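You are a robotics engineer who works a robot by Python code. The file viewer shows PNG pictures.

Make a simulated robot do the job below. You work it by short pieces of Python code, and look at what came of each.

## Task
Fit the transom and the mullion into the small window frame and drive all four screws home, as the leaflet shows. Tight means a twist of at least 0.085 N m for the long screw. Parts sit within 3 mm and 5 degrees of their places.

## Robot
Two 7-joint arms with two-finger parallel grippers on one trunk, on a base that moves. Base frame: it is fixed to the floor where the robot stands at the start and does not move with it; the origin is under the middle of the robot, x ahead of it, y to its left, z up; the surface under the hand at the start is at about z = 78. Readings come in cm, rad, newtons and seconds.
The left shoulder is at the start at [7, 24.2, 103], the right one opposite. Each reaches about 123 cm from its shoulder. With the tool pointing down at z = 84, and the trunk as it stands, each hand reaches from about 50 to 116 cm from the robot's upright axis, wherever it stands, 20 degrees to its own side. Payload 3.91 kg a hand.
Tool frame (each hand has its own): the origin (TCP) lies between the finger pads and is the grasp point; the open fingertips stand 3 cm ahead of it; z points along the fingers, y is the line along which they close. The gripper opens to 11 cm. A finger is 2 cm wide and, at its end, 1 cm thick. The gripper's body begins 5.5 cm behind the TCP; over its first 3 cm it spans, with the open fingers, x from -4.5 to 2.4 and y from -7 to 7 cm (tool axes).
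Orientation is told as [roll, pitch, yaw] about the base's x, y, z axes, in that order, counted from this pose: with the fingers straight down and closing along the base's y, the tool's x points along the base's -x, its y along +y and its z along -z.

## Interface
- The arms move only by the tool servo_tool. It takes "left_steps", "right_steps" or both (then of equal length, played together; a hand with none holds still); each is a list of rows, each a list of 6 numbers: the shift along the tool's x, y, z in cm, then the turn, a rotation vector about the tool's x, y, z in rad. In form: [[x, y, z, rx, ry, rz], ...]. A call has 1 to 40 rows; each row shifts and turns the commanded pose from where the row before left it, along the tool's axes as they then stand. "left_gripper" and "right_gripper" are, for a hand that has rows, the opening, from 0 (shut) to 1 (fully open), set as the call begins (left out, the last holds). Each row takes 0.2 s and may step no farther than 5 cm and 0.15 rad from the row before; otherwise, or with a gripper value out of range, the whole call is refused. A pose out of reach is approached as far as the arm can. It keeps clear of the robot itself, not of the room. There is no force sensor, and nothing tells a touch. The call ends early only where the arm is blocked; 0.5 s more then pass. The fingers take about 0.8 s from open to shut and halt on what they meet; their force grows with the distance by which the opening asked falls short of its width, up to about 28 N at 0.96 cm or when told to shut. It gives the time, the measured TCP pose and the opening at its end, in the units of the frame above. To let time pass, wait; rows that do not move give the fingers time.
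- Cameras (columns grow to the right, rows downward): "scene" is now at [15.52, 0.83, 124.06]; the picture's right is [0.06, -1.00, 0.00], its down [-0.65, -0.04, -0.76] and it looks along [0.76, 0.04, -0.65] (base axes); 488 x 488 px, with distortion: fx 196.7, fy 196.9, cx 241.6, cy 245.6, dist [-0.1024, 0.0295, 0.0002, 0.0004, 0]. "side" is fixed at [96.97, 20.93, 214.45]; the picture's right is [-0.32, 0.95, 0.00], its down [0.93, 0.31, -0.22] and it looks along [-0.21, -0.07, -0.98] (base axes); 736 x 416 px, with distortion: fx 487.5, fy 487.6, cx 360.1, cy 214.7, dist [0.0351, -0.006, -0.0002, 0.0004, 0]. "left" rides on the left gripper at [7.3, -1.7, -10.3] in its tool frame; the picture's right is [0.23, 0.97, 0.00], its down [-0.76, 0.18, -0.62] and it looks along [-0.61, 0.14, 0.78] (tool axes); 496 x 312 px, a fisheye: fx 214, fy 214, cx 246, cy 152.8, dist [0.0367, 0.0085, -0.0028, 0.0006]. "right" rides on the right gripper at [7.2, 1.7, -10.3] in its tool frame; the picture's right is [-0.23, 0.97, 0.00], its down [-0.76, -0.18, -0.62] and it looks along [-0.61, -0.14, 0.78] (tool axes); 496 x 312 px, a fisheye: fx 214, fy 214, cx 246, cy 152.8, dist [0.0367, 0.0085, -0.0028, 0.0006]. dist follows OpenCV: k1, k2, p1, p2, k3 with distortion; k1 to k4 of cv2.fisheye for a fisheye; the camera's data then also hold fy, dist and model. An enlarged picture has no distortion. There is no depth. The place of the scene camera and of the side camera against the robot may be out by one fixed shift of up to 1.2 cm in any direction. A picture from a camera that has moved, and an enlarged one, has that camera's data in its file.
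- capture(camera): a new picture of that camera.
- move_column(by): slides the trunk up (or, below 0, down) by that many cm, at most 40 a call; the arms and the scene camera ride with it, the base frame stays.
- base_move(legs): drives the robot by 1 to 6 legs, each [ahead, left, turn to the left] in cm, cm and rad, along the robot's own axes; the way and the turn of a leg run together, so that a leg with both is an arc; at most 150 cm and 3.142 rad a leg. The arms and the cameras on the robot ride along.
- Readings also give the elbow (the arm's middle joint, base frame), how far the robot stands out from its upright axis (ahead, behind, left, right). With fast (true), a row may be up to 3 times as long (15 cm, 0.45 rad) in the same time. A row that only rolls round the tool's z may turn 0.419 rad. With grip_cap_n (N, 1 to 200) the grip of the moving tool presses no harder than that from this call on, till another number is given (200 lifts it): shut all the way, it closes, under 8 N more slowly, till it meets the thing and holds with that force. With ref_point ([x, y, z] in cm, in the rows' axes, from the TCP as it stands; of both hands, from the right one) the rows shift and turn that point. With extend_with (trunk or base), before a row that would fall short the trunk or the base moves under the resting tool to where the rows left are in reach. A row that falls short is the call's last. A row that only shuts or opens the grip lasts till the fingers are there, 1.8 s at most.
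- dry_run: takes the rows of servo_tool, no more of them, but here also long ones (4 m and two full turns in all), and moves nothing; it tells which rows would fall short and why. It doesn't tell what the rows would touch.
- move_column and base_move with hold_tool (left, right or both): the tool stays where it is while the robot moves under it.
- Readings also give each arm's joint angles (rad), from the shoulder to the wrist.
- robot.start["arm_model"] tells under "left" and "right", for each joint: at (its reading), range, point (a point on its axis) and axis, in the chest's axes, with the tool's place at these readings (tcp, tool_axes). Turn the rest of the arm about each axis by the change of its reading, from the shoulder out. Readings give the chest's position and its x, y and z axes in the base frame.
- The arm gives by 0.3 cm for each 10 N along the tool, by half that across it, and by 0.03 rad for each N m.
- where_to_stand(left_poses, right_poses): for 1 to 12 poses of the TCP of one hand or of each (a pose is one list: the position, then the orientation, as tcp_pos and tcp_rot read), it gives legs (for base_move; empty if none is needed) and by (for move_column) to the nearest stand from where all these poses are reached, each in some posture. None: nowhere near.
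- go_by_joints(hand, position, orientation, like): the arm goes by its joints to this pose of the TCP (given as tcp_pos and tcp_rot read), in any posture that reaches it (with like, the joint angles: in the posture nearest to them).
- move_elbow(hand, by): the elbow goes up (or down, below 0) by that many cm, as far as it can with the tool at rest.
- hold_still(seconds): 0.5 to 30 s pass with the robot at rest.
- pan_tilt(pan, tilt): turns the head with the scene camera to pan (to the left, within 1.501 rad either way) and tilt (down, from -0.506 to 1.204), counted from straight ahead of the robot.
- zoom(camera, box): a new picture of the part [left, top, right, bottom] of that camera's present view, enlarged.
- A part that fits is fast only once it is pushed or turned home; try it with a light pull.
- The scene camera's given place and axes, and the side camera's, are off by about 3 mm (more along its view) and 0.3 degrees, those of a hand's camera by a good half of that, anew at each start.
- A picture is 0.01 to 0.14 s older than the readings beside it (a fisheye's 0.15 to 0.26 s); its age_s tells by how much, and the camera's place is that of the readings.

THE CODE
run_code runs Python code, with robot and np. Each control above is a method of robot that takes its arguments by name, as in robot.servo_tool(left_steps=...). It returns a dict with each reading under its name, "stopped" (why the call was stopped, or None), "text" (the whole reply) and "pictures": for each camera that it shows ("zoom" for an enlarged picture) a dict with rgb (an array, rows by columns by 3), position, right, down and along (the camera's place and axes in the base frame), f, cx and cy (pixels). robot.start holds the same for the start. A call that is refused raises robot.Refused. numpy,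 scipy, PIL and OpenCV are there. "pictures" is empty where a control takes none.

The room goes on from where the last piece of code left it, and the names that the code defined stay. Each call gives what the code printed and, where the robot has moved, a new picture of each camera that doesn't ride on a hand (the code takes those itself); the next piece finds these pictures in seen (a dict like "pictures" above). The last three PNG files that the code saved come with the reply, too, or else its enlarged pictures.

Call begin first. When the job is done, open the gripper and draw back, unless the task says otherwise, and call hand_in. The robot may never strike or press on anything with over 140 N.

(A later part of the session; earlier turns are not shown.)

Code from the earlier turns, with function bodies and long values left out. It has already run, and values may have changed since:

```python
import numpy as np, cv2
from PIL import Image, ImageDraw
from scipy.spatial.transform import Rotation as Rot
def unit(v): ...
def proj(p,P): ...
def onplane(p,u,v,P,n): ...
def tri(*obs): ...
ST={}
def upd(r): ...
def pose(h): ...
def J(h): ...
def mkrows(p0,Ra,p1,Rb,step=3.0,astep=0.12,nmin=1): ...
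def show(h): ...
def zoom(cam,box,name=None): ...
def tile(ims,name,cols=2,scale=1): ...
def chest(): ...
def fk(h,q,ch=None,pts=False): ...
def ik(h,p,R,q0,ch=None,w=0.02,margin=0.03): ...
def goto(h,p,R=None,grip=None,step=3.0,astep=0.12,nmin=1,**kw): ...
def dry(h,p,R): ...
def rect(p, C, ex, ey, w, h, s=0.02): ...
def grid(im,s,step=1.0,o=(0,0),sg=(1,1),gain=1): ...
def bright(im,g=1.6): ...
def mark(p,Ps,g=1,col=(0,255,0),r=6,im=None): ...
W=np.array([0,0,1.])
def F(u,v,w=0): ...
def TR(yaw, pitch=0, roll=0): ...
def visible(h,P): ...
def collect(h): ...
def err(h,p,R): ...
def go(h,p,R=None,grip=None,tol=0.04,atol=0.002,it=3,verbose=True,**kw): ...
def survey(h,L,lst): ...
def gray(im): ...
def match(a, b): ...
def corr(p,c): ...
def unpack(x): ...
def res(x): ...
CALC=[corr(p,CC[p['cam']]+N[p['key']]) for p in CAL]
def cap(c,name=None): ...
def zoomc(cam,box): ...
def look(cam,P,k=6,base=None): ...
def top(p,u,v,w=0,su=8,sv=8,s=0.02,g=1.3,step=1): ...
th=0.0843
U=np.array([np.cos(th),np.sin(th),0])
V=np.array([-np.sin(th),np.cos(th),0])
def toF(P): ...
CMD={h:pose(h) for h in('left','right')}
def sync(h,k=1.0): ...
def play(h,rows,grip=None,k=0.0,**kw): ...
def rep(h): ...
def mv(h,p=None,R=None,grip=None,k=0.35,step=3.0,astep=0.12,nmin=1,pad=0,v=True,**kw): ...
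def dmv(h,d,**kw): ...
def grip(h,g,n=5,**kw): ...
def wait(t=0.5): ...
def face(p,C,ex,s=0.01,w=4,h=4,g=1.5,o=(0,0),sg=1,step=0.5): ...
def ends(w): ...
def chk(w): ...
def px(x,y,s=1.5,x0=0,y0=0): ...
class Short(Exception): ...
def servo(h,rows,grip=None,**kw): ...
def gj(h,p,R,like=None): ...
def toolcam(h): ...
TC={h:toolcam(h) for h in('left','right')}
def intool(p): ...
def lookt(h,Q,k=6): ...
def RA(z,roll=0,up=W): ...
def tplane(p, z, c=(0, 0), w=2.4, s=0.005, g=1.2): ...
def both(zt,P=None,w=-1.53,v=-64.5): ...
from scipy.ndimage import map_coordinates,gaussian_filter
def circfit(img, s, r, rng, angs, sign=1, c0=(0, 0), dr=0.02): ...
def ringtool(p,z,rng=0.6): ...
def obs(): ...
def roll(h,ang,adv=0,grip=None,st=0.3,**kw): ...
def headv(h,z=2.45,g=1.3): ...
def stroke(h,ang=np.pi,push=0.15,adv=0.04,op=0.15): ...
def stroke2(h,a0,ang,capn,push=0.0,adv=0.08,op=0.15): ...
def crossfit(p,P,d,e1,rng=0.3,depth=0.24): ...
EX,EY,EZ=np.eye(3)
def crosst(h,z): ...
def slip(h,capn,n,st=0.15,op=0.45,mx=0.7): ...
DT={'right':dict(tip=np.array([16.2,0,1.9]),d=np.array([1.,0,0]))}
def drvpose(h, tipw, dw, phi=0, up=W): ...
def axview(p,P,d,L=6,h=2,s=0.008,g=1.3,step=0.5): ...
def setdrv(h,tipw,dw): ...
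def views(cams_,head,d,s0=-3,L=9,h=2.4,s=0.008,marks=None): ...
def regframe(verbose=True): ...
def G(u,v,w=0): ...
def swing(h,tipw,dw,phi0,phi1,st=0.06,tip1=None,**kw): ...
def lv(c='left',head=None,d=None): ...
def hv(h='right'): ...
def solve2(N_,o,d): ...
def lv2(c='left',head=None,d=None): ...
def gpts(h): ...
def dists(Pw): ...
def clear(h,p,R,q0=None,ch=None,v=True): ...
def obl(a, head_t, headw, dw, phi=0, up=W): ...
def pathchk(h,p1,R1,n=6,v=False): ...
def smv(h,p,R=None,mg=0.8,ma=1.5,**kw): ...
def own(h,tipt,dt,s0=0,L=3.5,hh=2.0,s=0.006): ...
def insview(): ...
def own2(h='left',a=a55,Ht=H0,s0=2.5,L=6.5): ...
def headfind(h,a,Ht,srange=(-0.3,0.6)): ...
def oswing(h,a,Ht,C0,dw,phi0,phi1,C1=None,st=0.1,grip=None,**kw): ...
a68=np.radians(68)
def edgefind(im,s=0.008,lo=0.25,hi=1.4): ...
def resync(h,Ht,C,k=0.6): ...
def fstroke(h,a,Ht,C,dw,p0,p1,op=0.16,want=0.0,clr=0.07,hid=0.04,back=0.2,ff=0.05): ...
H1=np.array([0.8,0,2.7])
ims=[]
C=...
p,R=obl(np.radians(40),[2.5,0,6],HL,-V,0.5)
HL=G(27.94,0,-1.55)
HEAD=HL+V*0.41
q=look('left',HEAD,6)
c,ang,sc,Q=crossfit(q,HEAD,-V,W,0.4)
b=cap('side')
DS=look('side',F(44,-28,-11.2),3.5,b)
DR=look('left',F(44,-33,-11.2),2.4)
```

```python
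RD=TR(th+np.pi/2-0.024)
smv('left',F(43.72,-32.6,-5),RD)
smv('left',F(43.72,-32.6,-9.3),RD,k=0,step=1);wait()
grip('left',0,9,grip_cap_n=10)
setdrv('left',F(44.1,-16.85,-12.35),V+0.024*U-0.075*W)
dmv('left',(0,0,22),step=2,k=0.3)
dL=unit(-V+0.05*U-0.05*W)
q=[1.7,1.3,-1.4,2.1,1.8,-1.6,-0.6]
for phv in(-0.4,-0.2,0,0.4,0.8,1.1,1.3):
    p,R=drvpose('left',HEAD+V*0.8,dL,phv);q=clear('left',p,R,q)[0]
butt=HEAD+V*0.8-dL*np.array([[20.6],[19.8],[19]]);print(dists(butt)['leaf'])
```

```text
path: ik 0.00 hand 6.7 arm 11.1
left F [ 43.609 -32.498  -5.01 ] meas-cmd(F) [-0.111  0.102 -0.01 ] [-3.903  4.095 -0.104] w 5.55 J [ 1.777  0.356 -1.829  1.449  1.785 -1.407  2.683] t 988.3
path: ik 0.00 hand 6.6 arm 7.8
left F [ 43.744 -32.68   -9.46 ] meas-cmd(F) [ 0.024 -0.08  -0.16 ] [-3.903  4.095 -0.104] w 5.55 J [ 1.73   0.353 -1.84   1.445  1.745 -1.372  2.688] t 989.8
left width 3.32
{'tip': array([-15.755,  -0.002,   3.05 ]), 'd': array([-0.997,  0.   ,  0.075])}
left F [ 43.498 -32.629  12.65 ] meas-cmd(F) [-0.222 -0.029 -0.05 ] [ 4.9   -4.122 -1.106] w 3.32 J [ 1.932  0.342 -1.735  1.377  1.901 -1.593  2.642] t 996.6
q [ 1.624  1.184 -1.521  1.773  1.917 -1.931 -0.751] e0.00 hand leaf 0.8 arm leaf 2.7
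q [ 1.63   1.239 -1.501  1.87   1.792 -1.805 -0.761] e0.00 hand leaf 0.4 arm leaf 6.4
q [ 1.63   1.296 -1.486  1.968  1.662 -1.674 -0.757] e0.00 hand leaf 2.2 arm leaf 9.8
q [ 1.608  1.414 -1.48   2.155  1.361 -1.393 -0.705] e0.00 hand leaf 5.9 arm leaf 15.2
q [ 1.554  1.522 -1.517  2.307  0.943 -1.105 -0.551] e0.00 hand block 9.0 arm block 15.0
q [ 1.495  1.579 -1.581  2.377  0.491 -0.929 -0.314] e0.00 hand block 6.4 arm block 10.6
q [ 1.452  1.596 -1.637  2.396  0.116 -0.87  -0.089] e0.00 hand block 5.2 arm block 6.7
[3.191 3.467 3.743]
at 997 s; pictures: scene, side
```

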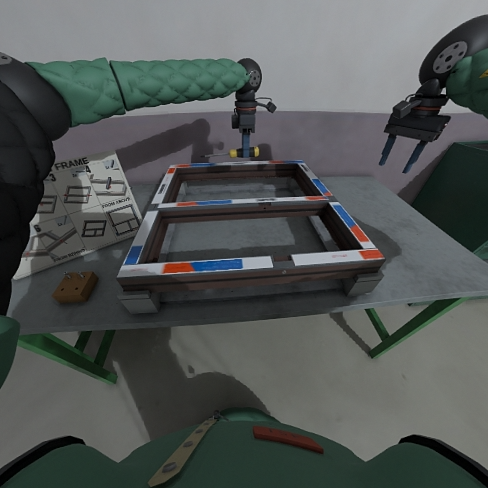

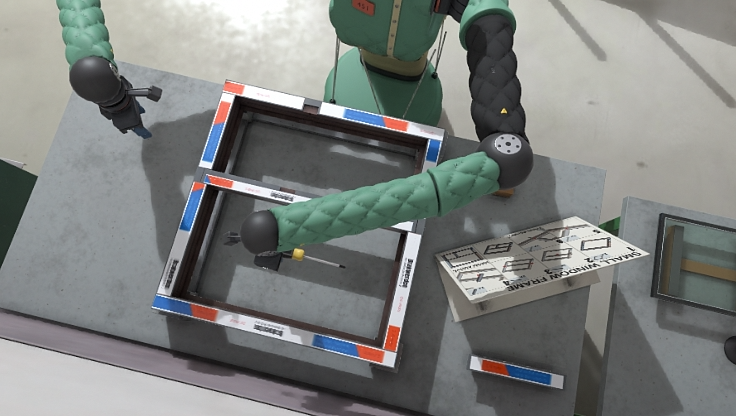

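```python
_g0=gpts
HELD={'left':np.zeros((0,3)),'right':np.zeros((0,3))}
def gpts(h): return np.vstack([_g0(h),HELD[h]])
def helddrv(h):
    t=DT[h];d=unit(t['d']);e=np.cross(d,EY);P=[t['tip']-d*5,t['tip']-d*9]
    for s_ in(11,15,19.5):
        for a in np.arange(0,6.28,0.785): P.append(t['tip']-d*s_+1.7*(np.cos(a)*EY+np.sin(a)*e))
    P.append(t['tip']-d*20.6);HELD[h]=np.array(P)
helddrv('left')
smv('left',F(30,-20,15),TR(th+0.0))
smv('left',F(22,-5,15),TR(th-np.pi/2))
dL=unit(-V+0.07*U-0.04*W)
p,R=drvpose('left',HEAD+V*1.5,dL,0.85)
smv('left',p+W*10-U*5,R);smv('left',p-U*3,R,step=2);smv('left',p,R,step=1)
r=upd(robot.move_elbow(hand='right',by=10));sync('right',0.5)
smv('right',F(28,-30,15),TR(th),grip=0)
smv('right',F(31,0,13),TR(th));wait()
ims,N_=views(['right','side','scene'],HEAD,dL,-4,11,2.4,0.01,marks=[G(25.76,-0.3),G(30.12,-0.3)])
tile(ims,'a.png',1)
```

```text
path: ik 0.00 hand 11.0 arm 15.8
left F [ 30.045 -19.861  14.97 ] meas-cmd(F) [ 0.045  0.139 -0.03 ] [-2.     0.004 -4.3  ] w 3.32 J [ 1.911  0.66  -1.573  1.833  1.88  -1.693  1.271] t 999.6
path: ik 0.00 hand 11.1 arm 18.1
left F [22.022 -5.073 14.99 ] meas-cmd(F) [ 0.022 -0.073 -0.01 ] [ 6.001  0.992 -2.501] w 3.32 J [ 1.817  0.965 -1.403  2.079  1.874 -1.822 -0.325] t 1002.9
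path: ik 0.00 hand 9.2 arm 19.7
left F [20.427 17.622 10.16 ] meas-cmd(F) [-0.108  0.064 -0.156] [-2.469  1.119 -4.195] w 3.32 J [ 1.679  1.606 -1.401  2.412  1.096 -1.232 -0.59 ] t 1005.6
path: ik 0.00 hand 4.2 arm 14.3
left F [22.609 17.558  0.29 ] meas-cmd(F) [ 0.075 -0.    -0.026] [-2.469  1.119 -4.195] w 3.32 J [ 1.52   1.597 -1.496  2.398  0.869 -1.084 -0.489] t 1007.2
path: ik 0.00 hand 1.9 arm 14.2
left F [25.394 17.503  0.3  ] meas-cmd(F) [-0.14  -0.055 -0.016] [-1.504  3.124  3.785] w 3.32 J [ 1.511  1.548 -1.485  2.342  0.871 -1.091 -0.492] t 1008.2
path: ik 0.00 hand 20.5 arm 20.5
right F [ 28.089 -29.942  14.87 ] meas-cmd(F) [ 0.089  0.058 -0.13 ] [ 1.    -0.001 -2.3  ] w 0.02 J [ 2.047  0.506 -1.738  1.792 -1.155  1.545 -1.979] t 1014.2
path: ik 0.00 hand 12.5 arm 17.8
right F [31.005  0.049 13.   ] meas-cmd(F) [0.005 0.049 0.   ] [0.998 2.001 1.699] w 0.02 J [ 1.993 -0.03  -1.712  1.367 -1.127  1.511 -1.873] t 1016.9
right n [0.984 0.062 0.169] cam [23.708  1.755 23.16 ]
side n [ 0.975  0.077 -0.209] cam [ 55.744 -10.379 123.904]
scene n [0.532 0.003 0.846] cam [-27.006 -24.117  33.175]
at 1017 s; pictures: scene, side, a.png
```

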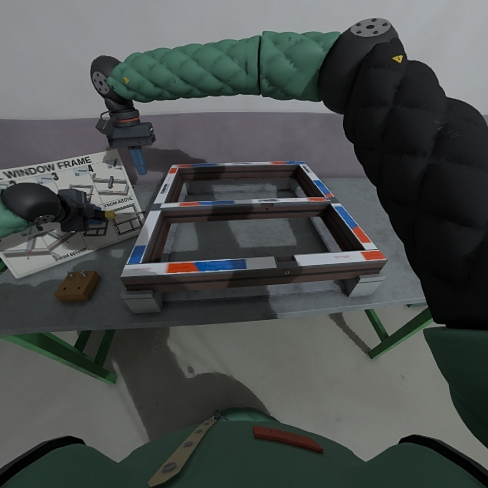

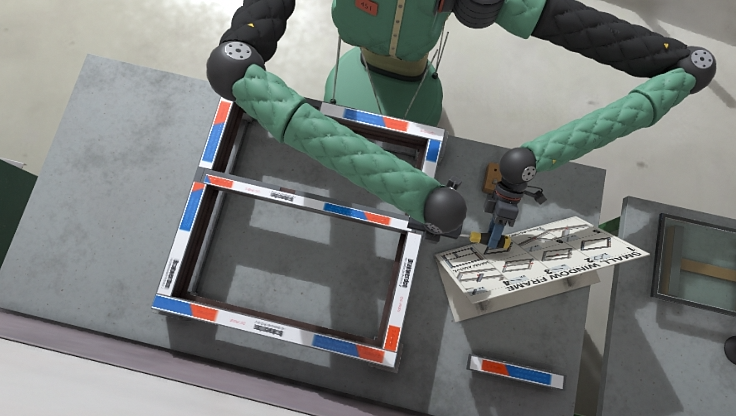

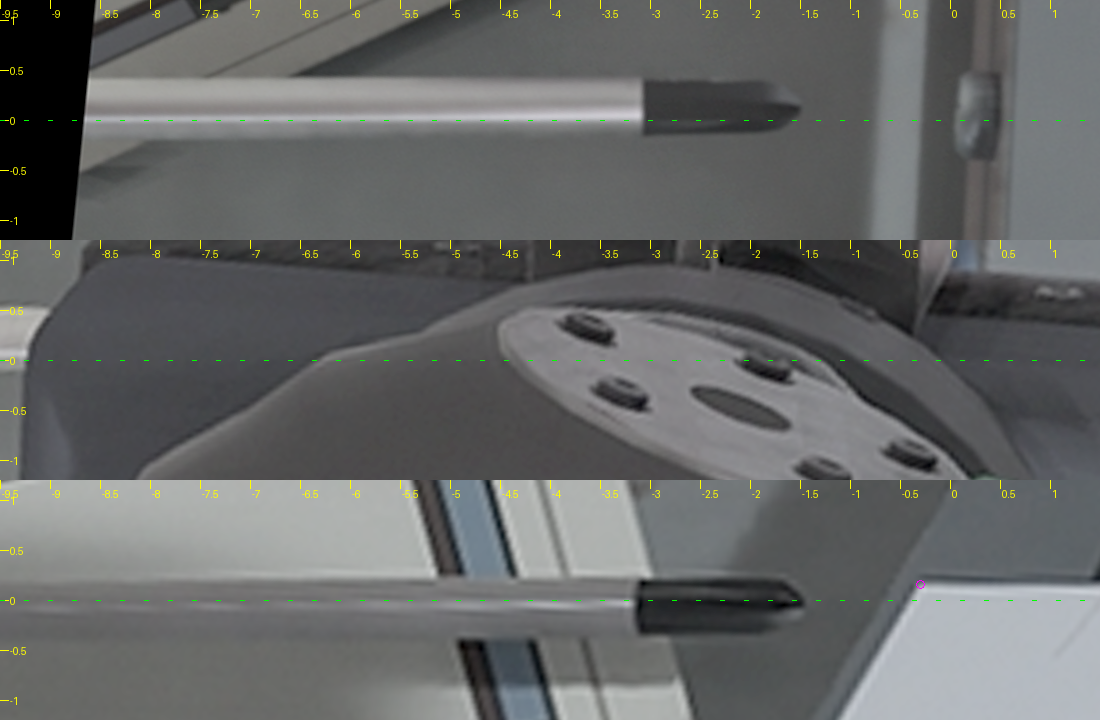

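```python
def regpic(q,lm,uv,size=(2.6,3.8)):
    r0=[p for p in CALC if p['cam']=='side' and p['lm']==lm][0]
    T=rect(r0,F(*uv),U,V,size[0],size[1],0.02).astype(np.float32)
    d,m=match(T,rect(q,G(*uv),U,V,size[0]+1.2,size[1]+1.2,0.02).astype(np.float32))
    q=dict(q)
    if m>0.8: q['position']=q['position']-(U*d[0]+V*d[1])*0.02
    else: print('no reg',q['cam'],m)
    return q
def shaftfind(q,head,d,s0=-5.0,s1=-2.4,rng=0.6):
    d=unit(d);n=unit(np.cross(d,head-q['position']))
    if n[2]<-0.5 or (abs(n[2])<=0.5 and np.dot(n,U+V*0.5)<0): n=-n
    s=0.008;im=rect(q,head+d*(s0+s1)/2,d,-n,s1-s0,2.2,s)
    f=gaussian_filter(np.log(im.astype(float)+15),(1.5,3,0));gy=np.median(np.linalg.norm(np.gradient(f,axis=0),axis=2),axis=1)
    cs=np.arange(-rng,rng,0.008);y=len(gy)//2-cs/s
    sc=np.sqrt(np.interp(y-0.295/s,np.arange(len(gy)),gy)*np.interp(y+0.295/s,np.arange(len(gy)),gy))
    k=sc.argmax();return cs[k],sc[k],n
def blackfind(q,head,d,c,n,lo=-4.2,hi=-1.0):
    s=0.008;im=gray(rect(q,head+d*(lo+hi)/2+n*c,d,-n,hi-lo,0.4,s));g=np.gradient(gaussian_filter(np.log(im.mean(0)+10),2))
    return (lo+hi)/2+(g.argmin()-len(g)//2)*s
SITE={}
def dmeasure(v=True):
    S_=SITE;head,d=S_['head'],S_['d'];o=[];N_=[];ims=[]
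    for c in S_['cams']:
        q=regpic(look(c,head-d*1.5,5 if c in('left','right') else 6),*S_['reg'])
        sr=S_.get('sr',{}).get(c,(-5.5,-3.0))
        off,sc,n=shaftfind(q,head,d,*sr);o.append(off);N_.append(n)
        if c==S_['cams'][0]: ax=blackfind(q,head,d,off,n)+1.58
        im=Image.fromarray(grid(rect(q,head-d*2.2,d,-n,6.6,1.6,0.011),0.011,0.5,(-2.2,0),(1,-1),1.4));dr=ImageDraw.Draw(im)
        for x in range(0,im.width,24): dr.line([x,im.height//2,x+3,im.height//2],fill=(0,255,0));dr.line([x+12,im.height//2-off/0.011,x+15,im.height//2-off/0.011],fill=(255,0,255))
        ims.append(np.array(im))
    e=solve2(N_,o,d)
    if v: print('off',np.round(o,3),'ax %.2f'%ax,'e',np.array([U,V,W])@e)
    return e,ax,ims
def dalign(h,phi,gap,tol=0.07,n=4):
    S_=SITE;head,d=S_['head'],S_['d']
    for i in range(n):
        e,ax,ims=dmeasure()
        p,R=CMD[h];DT[h]['tip']=DT[h]['tip']+(0.8 if i else 1)*(R.T@(head+e+d*ax-p)-DT[h]['tip'])
        if np.linalg.norm(e)<tol and abs(ax+gap)<0.15: break
        p,R=drvpose(h,head-d*gap,d,phi);mv(h,p,R,k=0,step=0.4,v=False,pad=1);wait()
    return ims
SITE.update(head=HEAD,d=dL,cams=['right','scene'],reg=('lm',(24.7,-2)))
e,ax,ims=dmeasure();tile(ims,'a.png',2)
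```

```text
no reg right 0.665335476398468
off [ 0.136 -0.08 ] ax -1.48 e [ 0.172  0.02  -0.203]
at 1017 s; pictures: a.png
```

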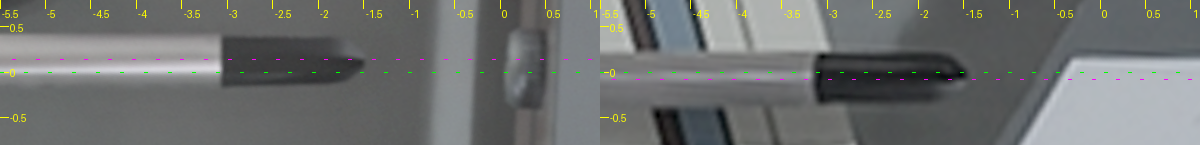

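```python
def regpic(q,lm,uv,size=(2.6,3.8)):
    r0=[p for p in CALC if p['cam']=='side' and p['lm']==lm][0]
    T=rect(r0,F(*uv),U,V,size[0],size[1],0.02).astype(np.float32);qr=look(q['cam'],G(*uv),6)
    d,m=match(T,rect(qr,G(*uv),U,V,size[0]+1.0,size[1]+1.0,0.02).astype(np.float32))
    q=dict(q)
    if m>0.8: q['position']=qr['position']-(U*d[0]+V*d[1])*0.02
    else: print('no reg',q['cam'],m)
    return q
ims=dalign('left',0.85,0.35);tile(ims,'a.png',2)
```

```text
off [ 0.12  -0.072] ax -1.56 e [ 0.152  0.018 -0.181]
off [ 0.008 -0.056] ax -0.28 e [ 0.022  0.005 -0.08 ]
off [0.048 0.032] ax -0.39 e [0.047 0.003 0.008]
at 1020 s; pictures: scene, side, a.png
```

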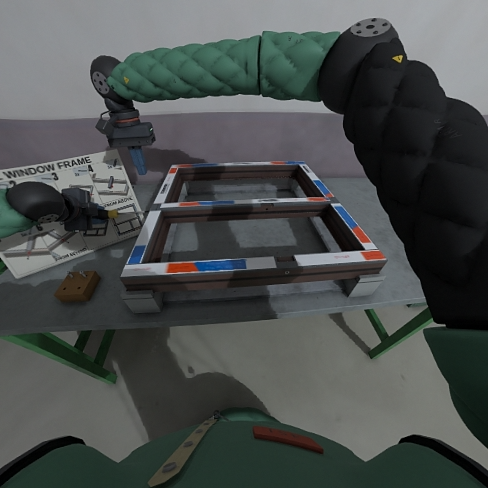

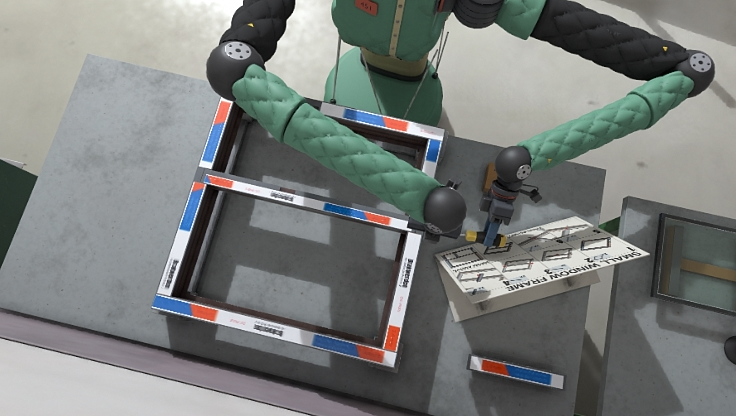

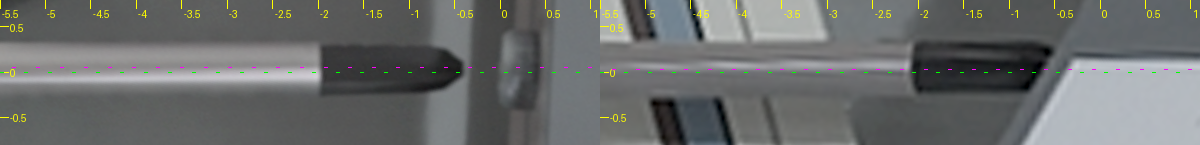

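```python
def dview(h):
    S_=SITE;c=S_['cams'][0];a=lv2(c,S_['head'],S_['d'])
    q=intool(lookt(h,[4.0,0,0.5],6)) if DT[h]['d'][0]<0 else intool(lookt(h,[-3.3,0,0.0],6))
    b=cv2.resize(bright(q,1.3),(217,217),interpolation=cv2.INTER_AREA)
    return np.hstack([a,b])
def dturn(h,p0,p1,n,depth=0.42):
    S_=SITE;T=S_['head']+S_['d']*depth;ims=[]
    for a,b in zip(np.linspace(p0,p1,n+1)[:-1],np.linspace(p0,p1,n+1)[1:]):
        swing(h,T,S_['d'],a,b,0.05);wait();ims.append(dview(h));print('phi %.2f'%b,end=' ');rep(h)
    return ims
def dpush(h,phi,depth=0.42):
    S_=SITE
    for s_ in(0.1,depth):
        p,R=drvpose(h,S_['head']+S_['d']*s_,S_['d'],phi);mv(h,p,R,k=0,step=0.2,v=False,pad=1)
    wait();rep(h);return [dview(h)]
ims=[dview('left')]+dpush('left',0.85)+dturn('left',0.85,1.42,4)
tile(ims,'a.png',3)
```

```text
left F [25.549 15.774  0.46 ] meas-cmd(F) [ 0.116  0.204 -0.016] [-0.509  3.139  6.787] w 3.31 J [ 1.511  1.51  -1.471  2.363  0.853 -1.141 -0.454] t 1022.8
phi 0.99 left F [25.295 15.615  0.2  ] meas-cmd(F) [ 0.047  0.048 -0.044] [-2.992  6.253  6.249] w 3.31 J [ 1.471  1.538 -1.489  2.4    0.654 -1.063 -0.356] t 1024.3
phi 1.14 left F [25.081 15.693 -0.05 ] meas-cmd(F) [-0.017  0.127 -0.038] [-3.234  2.357  2.462] w 3.31 J [ 1.424  1.559 -1.513  2.428  0.412 -1.    -0.236] t 1025.7
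phi 1.28 left F [24.971 15.703 -0.44 ] meas-cmd(F) [-0.014  0.133 -0.154] [-6.174  4.408  7.327] w 3.32 J [ 1.379  1.567 -1.541  2.442  0.159 -0.972 -0.093] t 1027.1
phi 1.42 left F [24.958 15.664 -0.58 ] meas-cmd(F) [ 0.045  0.088 -0.006] [-4.539  2.477  3.694] w 3.33 J [ 1.332  1.569 -1.571  2.442 -0.11  -0.963  0.054] t 1028.5
at 1029 s; pictures: scene, side, a.png
```

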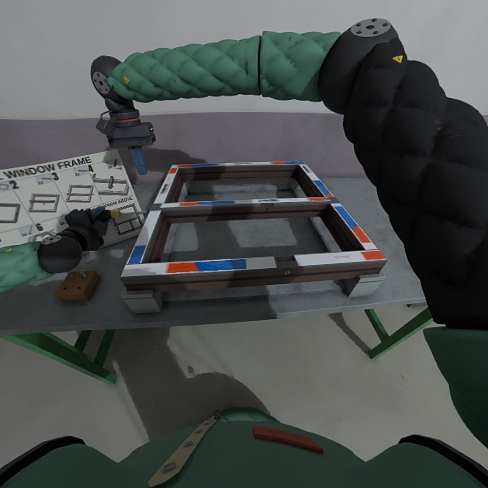

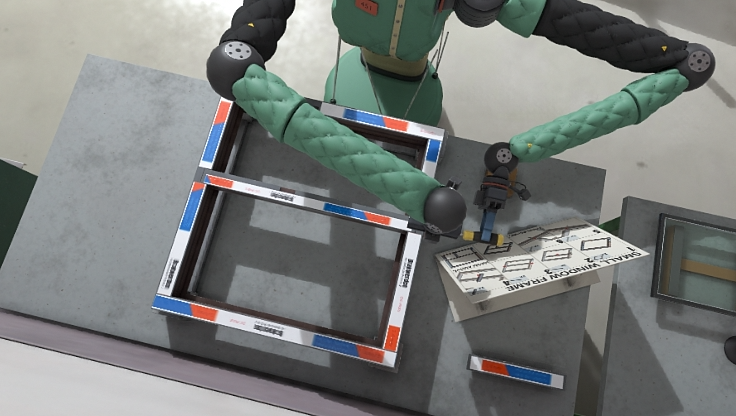

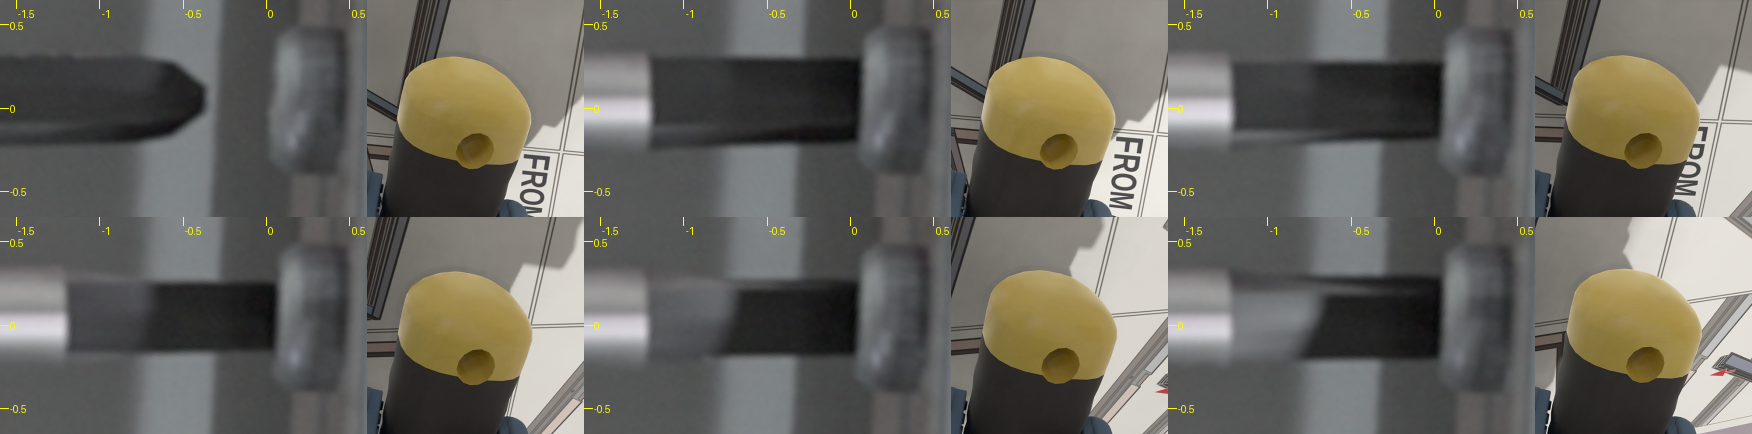

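```python
def dout(h,phi,gap=0.5,depth=0.42,relax=0.03):
    S_=SITE;hd,d=S_['head'],S_['d']
    swing(h,hd+d*depth,d,phi,phi-relax,tip1=hd+d*0.2)
    p,R=drvpose(h,hd-d*gap,d,phi-relax);mv(h,p,R,k=0,step=0.25,v=False,pad=1)
    return phi-relax
def dback(h,p0,p1,gap=0.5):
    S_=SITE;hd,d=S_['head'],S_['d']
    swing(h,hd-d*gap,d,p0,p1,0.08,tip1=hd-d*(gap+0.1));wait();rep(h)
for phv in(-0.2,-0.12,0,1.42,1.5):
    p,R=drvpose('left',HEAD-dL*0.6,dL,phv);clear('left',p,R);print({n:round(float(d.min()),1) for n,d in dists(p+_g0('left')@R.T).items() if d.min()<5})
ph=dout('left',1.42);dback('left',ph,-0.1)
ims=dalign('left',-0.1,0.35);tile(ims,'a.png',2)
```

```text
q [ 1.571  1.23  -1.421  1.881  1.789 -1.826 -0.716] e0.00 hand leaf 0.7 arm leaf 6.6
{'leaf': 0.7}
q [ 1.556  1.251 -1.396  1.921  1.734 -1.78  -0.716] e0.00 hand leaf 1.4 arm leaf 8.1
{'leaf': 1.4}
q [ 1.545  1.284 -1.378  1.98   1.652 -1.705 -0.714] e0.00 hand leaf 2.4 arm leaf 10.1
{'leaf': 2.5}
q [ 1.329  1.581 -1.574  2.419 -0.113 -0.925  0.056] e0.00 hand leaf 2.6 arm block 4.2
{'block': 4.3}
q [ 1.308  1.578 -1.596  2.414 -0.265 -0.937  0.144] e0.00 hand leaf 2.6 arm block 2.5
{'block': 2.9}
left F [27.327 16.858  1.13 ] meas-cmd(F) [ 0.179  0.173 -0.044] [-4.639  2.663  2.035] w 3.33 J [ 1.538  1.271 -1.374  1.953  1.717 -1.765 -0.707] t 1036.5
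off [-0.016 -0.128] ax -0.85 e [ 0.01   0.007 -0.159]
off [-0.008 -0.048] ax -0.30 e [ 0.002  0.002 -0.058]
at 1038 s; pictures: scene, side, a.png
```

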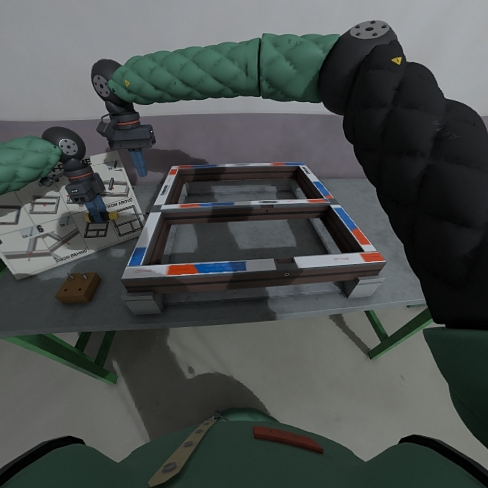

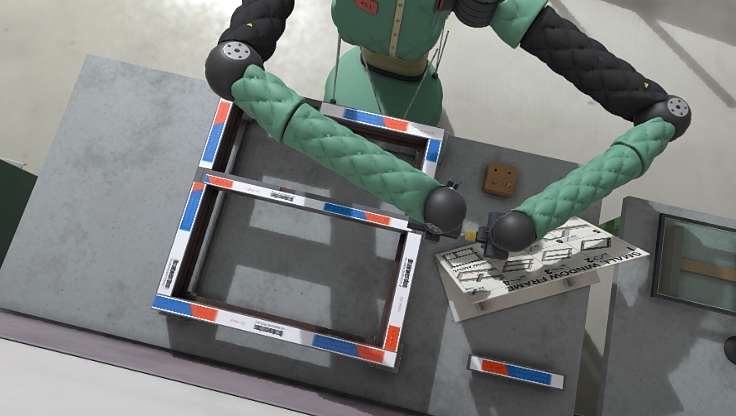

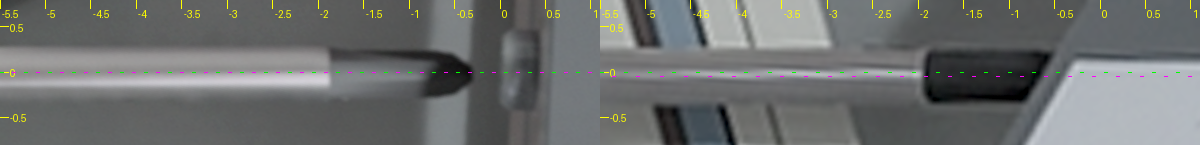

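```python
def holepos(h,T=None):
    q=lookt(h,[4.0,0,0.5],6);im=q['rgb'].astype(np.float32)
    yel=((im[...,0]-im[...,2])/(im[...,0]+im[...,2]+1)>0.22).astype(np.uint8)
    nl,lab,st,cen=cv2.connectedComponentsWithStats(yel);k=1+st[1:,4].argmax();x,y,w,hh=st[k,:4]
    sat=gaussian_filter((im[...,0]-im[...,2])/(im[...,0]+im[...,2]+1),1.5)
    g=gaussian_filter(np.log(gray(q['rgb'])+10),1.5);mag=np.minimum(np.hypot(*np.gradient(g)),0.03)
    best=(-1,);an=np.arange(0,6.28,0.15)
    X,Y=np.meshgrid(np.arange(x+40,x+w-40,1.5),np.arange(y+hh*0.55,y+hh,1.5))
    sc=map_coordinates(mag,[Y[...,None]+39*np.sin(an),X[...,None]+41*np.cos(an)],order=1).mean(-1)
    j=np.unravel_index(sc.argmax(),sc.shape)
    return X[j]-(x+w/2),Y[j]-y,x+w/2,y
def dturn(h,p0,p1,n,depth=0.42,lim=9):
    S_=SITE;T=S_['head']+S_['d']*depth;ims=[];h0=holepos(h);print(h0)
    for a,b in zip(np.linspace(p0,p1,n+1)[:-1],np.linspace(p0,p1,n+1)[1:]):
        swing(h,T,S_['d'],a,b,0.05);wait();ims.append(dview(h));hp=holepos(h);p,R=CMD[h];e,ar=err(h,p,R)
        print('phi %.2f'%b,'hole',np.round(np.array(hp)-h0,1),'w',ST[h+'_grip_width'],'lag %.1f'%(1000*ar@S_['d']),'ax %.2f'%(e@S_['d']))
        if abs(hp[0]-h0[0])>lim: print('slip');break
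    return ims,b
ims=dpush('left',-0.1);i2,ph=dturn('left',-0.1,1.45,11)
tile(ims+i2,'a.png',3,0.8)
```

```text
left F [27.304 15.756  1.27 ] meas-cmd(F) [ 0.082  0.308 -0.06 ] [-2.567  1.822  3.074] w 3.33 J [ 1.539  1.253 -1.368  1.958  1.719 -1.77  -0.682] t 1039.8
(np.float64(24.5), np.float64(215.0), np.float64(225.5), np.int32(121))
phi 0.04 hole [ 0.   3.1  0.  -7. ] w 3.32 lag 1.0 ax 0.27
phi 0.18 hole [  0.    3.7   1.  -10. ] w 3.32 lag 3.9 ax 0.20
phi 0.32 hole [  0.    4.8   1.  -14. ] w 3.32 lag 4.8 ax 0.17
phi 0.46 hole [ -2.5   3.1   3.5 -13. ] w 3.35 lag -0.2 ax 0.19
phi 0.60 hole [ -3.5   7.4   5.  -20. ] w 3.35 lag 2.4 ax 0.18
phi 0.75 hole [ -5.    7.4   7.  -22. ] w 3.3 lag 4.1 ax 0.11
phi 0.89 hole [ -6.    4.8   5.  -23. ] w 3.27 lag 0.7 ax 0.06
phi 1.03 hole [ -7.    4.8   6.5 -23. ] w 3.27 lag 4.4 ax 0.14
phi 1.17 hole [ -7.5   4.8   7.  -23. ] w 3.27 lag 7.0 ax 0.07
phi 1.31 hole [ -6.5   2.2   5.5 -23. ] w 3.31 lag 5.2 ax 0.16
phi 1.45 hole [ -7.5   4.2   7.  -22. ] w 3.31 lag 2.8 ax 0.23
at 1056 s; pictures: scene, side, a.png
```

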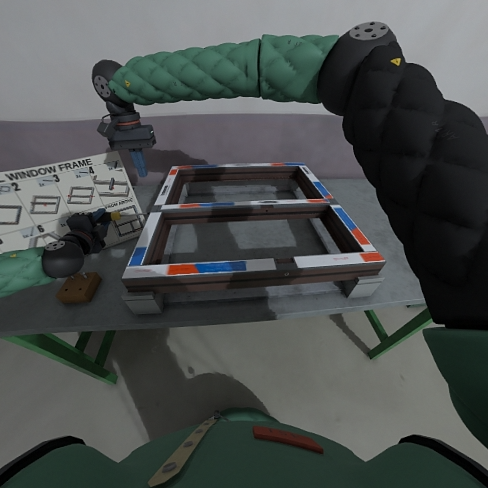

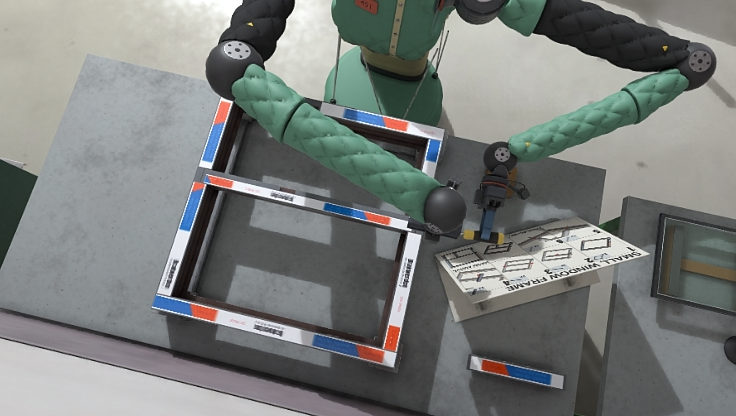

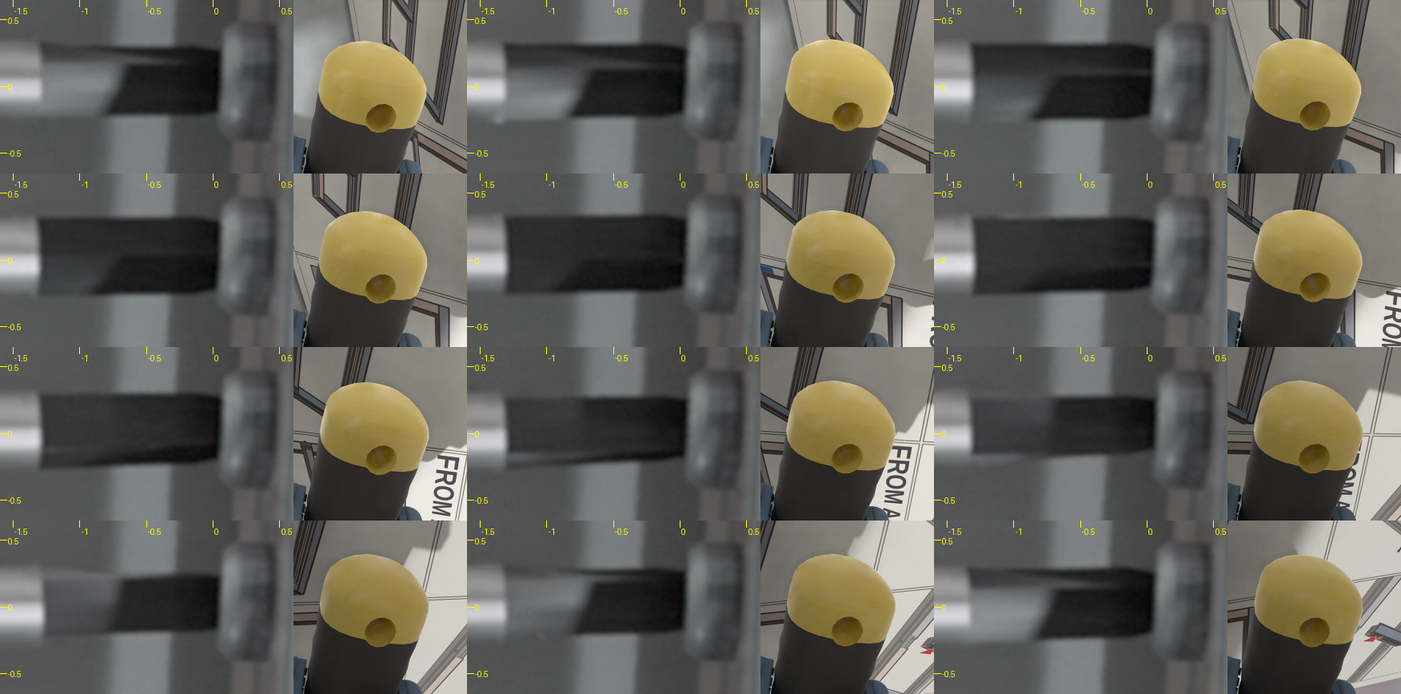

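```python
ph=dout('left',ph);dback('left',ph,-0.1)
i0=dalign('left',-0.1,0.35)
ims=dpush('left',-0.1);i2,ph=dturn('left',-0.1,1.45,11,lim=14)
tile(ims+i2,'a.png',3,0.8)
```

```text
left F [27.17  16.661  1.32 ] meas-cmd(F) [ 0.018  0.195 -0.05 ] [-2.566  1.824  1.074] w 3.31 J [ 1.496  1.269 -1.326  1.958  1.709 -1.772 -0.7  ] t 1062.7
off [-0.144 -0.176] ax -0.84 e [-0.124 -0.003 -0.129]
off [-0.04  -0.096] ax -0.39 e [-0.024  0.002 -0.099]
off [ 0.   -0.04] ax -0.35 e [ 0.009  0.003 -0.054]
left F [27.227 15.552  1.46 ] meas-cmd(F) [-0.15   0.368 -0.111] [0.581 0.067 7.145] w 3.31 J [ 1.496  1.25  -1.323  1.962  1.707 -1.777 -0.674] t 1067.3
(np.float64(18.0), np.float64(216.10000000000002), np.float64(231.0), np.int32(100))
phi 0.04 hole [-0.5  3.1 -0.5 -6. ] w 3.3 lag 3.2 ax 0.27
phi 0.18 hole [ -3.    0.1   0.  -10. ] w 3.27 lag 2.8 ax 0.37
phi 0.32 hole [ -6.5   0.7   1.5 -13. ] w 3.27 lag 3.7 ax 0.24
phi 0.46 hole [ -8.   -0.8   0.5 -15. ] w 3.24 lag 7.5 ax 0.17
phi 0.60 hole [-10.5   2.9   3.  -22. ] w 3.23 lag 1.3 ax 0.20
phi 0.75 hole [-13.5   2.9   4.  -24. ] w 3.21 lag 1.1 ax 0.22
phi 0.89 hole [-15.5  -0.2   4.5 -23. ] w 3.15 lag -0.0 ax 0.20
slip
at 1078 s; pictures: scene, side, a.png
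```

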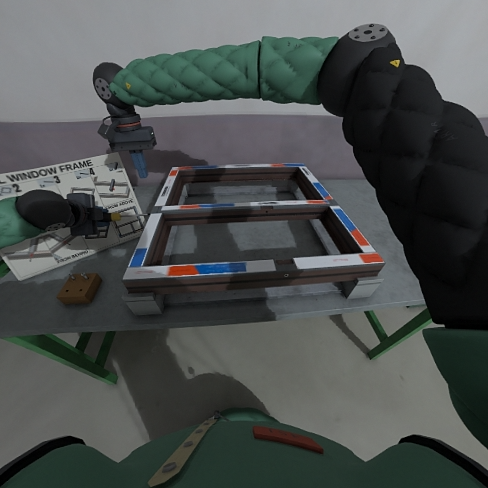

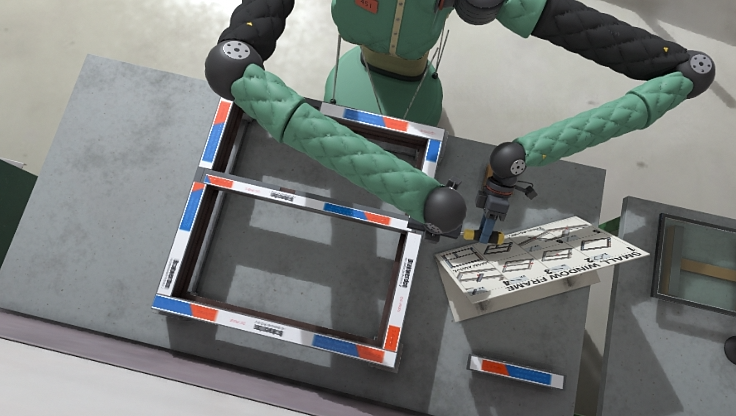

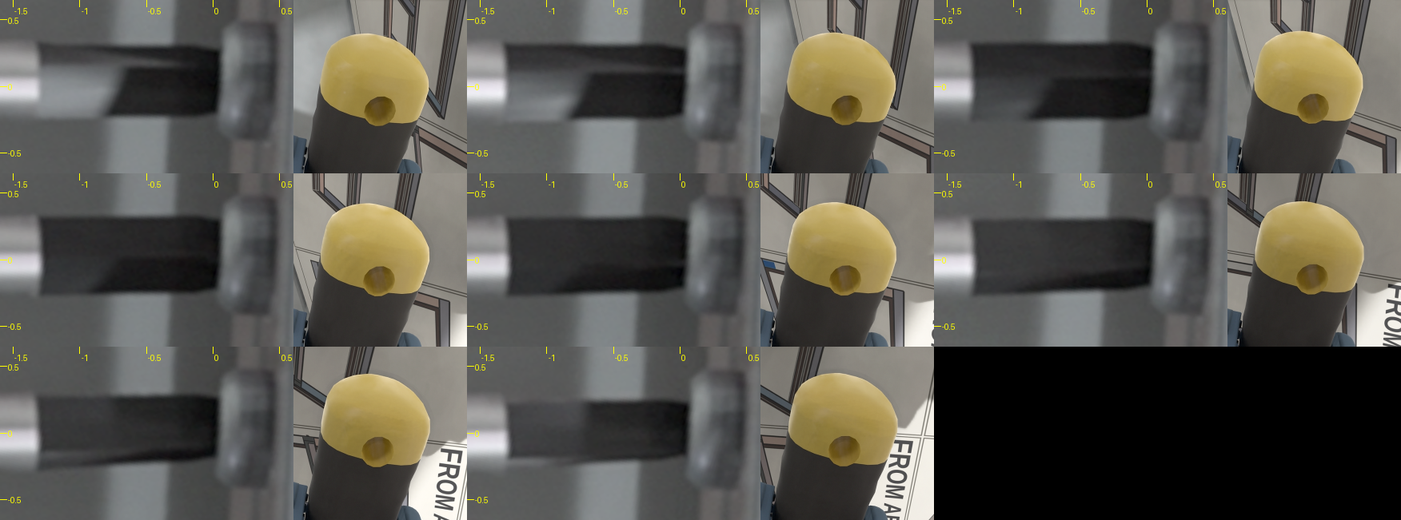

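```python
i2,ph=dturn('left',ph,1.45,5,lim=20,depth=0.38)
tile(i2,'a.png',3,0.8)
```

```text
(np.float64(3.0), np.float64(227.85000000000002), np.float64(236.0), np.int32(77))
phi 1.00 hole [-0.5 -0.6 -0.5  0. ] w 3.14 lag 6.5 ax 0.11
phi 1.11 hole [-4.  0. -1. -1.] w 3.14 lag 6.4 ax 0.29
phi 1.22 hole [-4.  0. -2. -1.] w 3.17 lag 5.9 ax 0.17
phi 1.34 hole [-4.  0. -1. -1.] w 3.17 lag 5.5 ax 0.20
phi 1.45 hole [-3.5  0.  -0.5 -1. ] w 3.17 lag 7.0 ax 0.04
at 1085 s; pictures: scene, side, a.png
```

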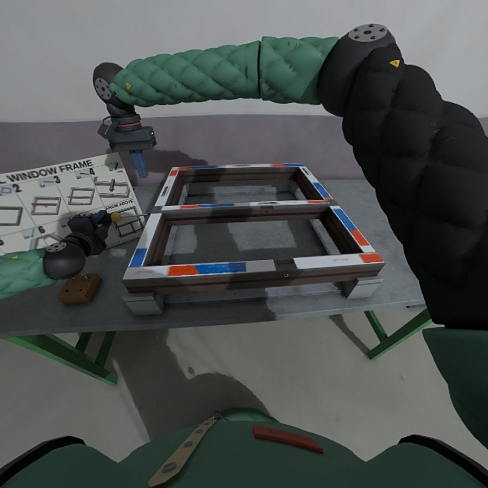

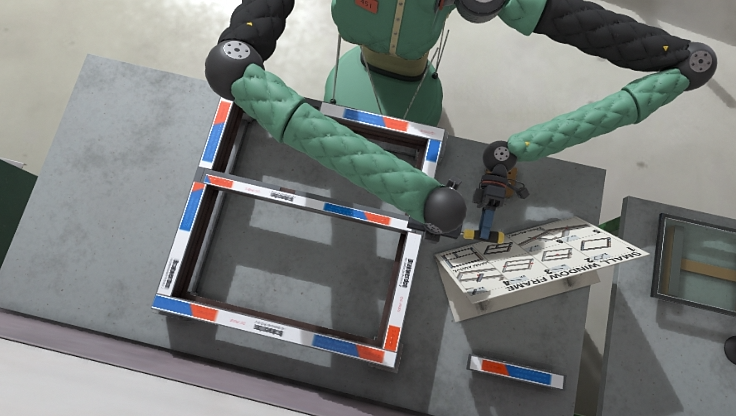

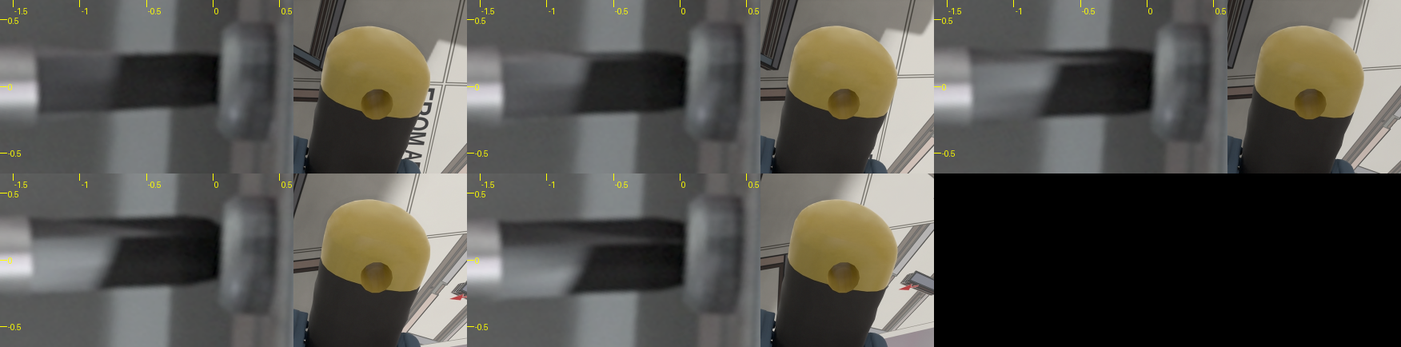

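```python
ph=dout('left',ph);dback('left',ph,0.9)
p,R=drvpose('left',HEAD-dL*1.5-U*7+W*0,dL,0.9);smv('left',p,R,k=0.3)
R=Rot.from_rotvec(-U*0.45).as_matrix()@TR(th+0.3);print(R[:,2])
p=F(29,11,12)-R@TC['right'][0];print(toF(p));clear('right',p,R);print(dry('right',p,R))
R=TR(th-np.pi/2+0.4,0.1)
p=F(30,9,15)-R@TC['right'][0];print(toF(p));clear('right',p,R);print(dry('right',p,R))
```

```text
left F [24.94  16.277  0.47 ] meas-cmd(F) [-0.071  0.203 -0.299] [-5.335  0.961  2.207] w 3.17 J [ 1.271  1.539 -1.255  2.381  0.784 -1.096 -0.435] t 1088.9
path: ik 0.55 hand 3.9 arm 13.7
left F [17.96  17.048  0.38 ] meas-cmd(F) [ 0.012  0.077 -0.425] [-5.335  0.961  2.207] w 3.17 J [ 1.251  1.676 -1.241  2.512  0.798 -1.07  -0.405] t 1090.0
[ 0.037 -0.433 -0.9  ]
[36.43   7.106  2.513]
q [ 1.712 -0.371 -1.624  0.867 -1.595  1.977 -2.332] e0.30 hand leaf 0.5 arm leaf 3.9
every row is in reach
[30.947  2.643  4.088]
q [ 1.987 -0.082 -1.892  1.359 -1.004  1.264 -0.761] e0.00 hand leaf 7.2 arm leaf 15.0
every row is in reach
at 1090 s; pictures: scene, side
```

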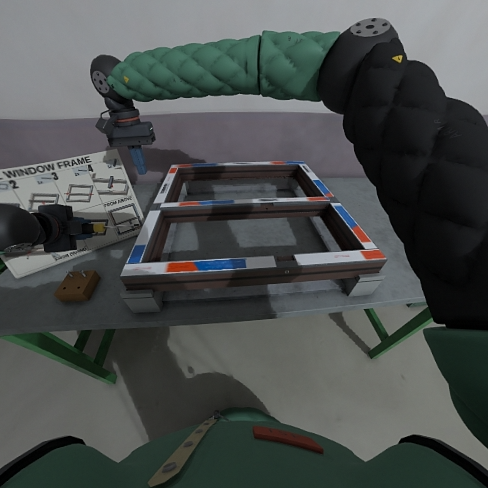

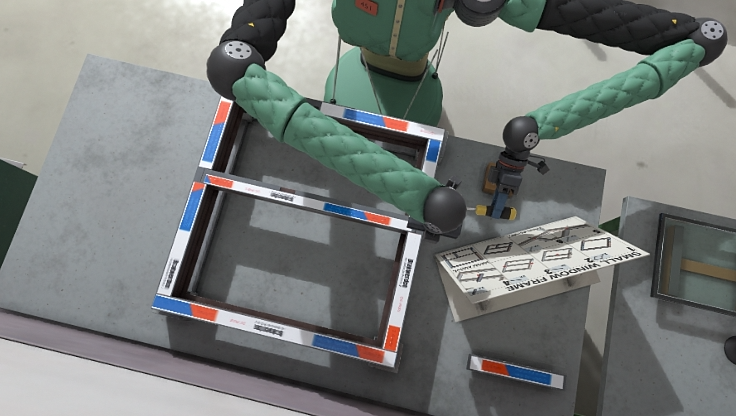

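```python
RV=TR(th-np.pi/2+0.2,0.0);pV=F(30.5,10.5,16)-RV@TC['right'][0];print(toF(pV))
smv('right',pV+W*5,RV,grip=0.5);smv('right',pV,RV);wait()
q=look('right',HEAD,6)
tile([q,face(q,HEAD,-U,0.005,1.6,1.6,1.3)],'a.png',2)
```

```text
[30.375  3.045  5.764]
path: ik 0.00 hand 10.5 arm 18.8
right F [30.448  2.966 10.77 ] meas-cmd(F) [ 0.073 -0.079  0.006] [-1.587  7.841 -0.504] w 5.52 J [ 2.096 -0.106 -1.874  1.339 -0.969  1.379 -0.552] t 1093.4
path: ik 0.00 hand 8.0 arm 15.7
right F [30.396  3.181  5.73 ] meas-cmd(F) [ 0.021  0.137 -0.034] [-2.94  -0.595 -0.504] w 5.52 J [ 2.065 -0.115 -1.918  1.374 -0.998  1.311 -0.531] t 1094.2
at 1095 s; pictures: scene, side, a.png
```

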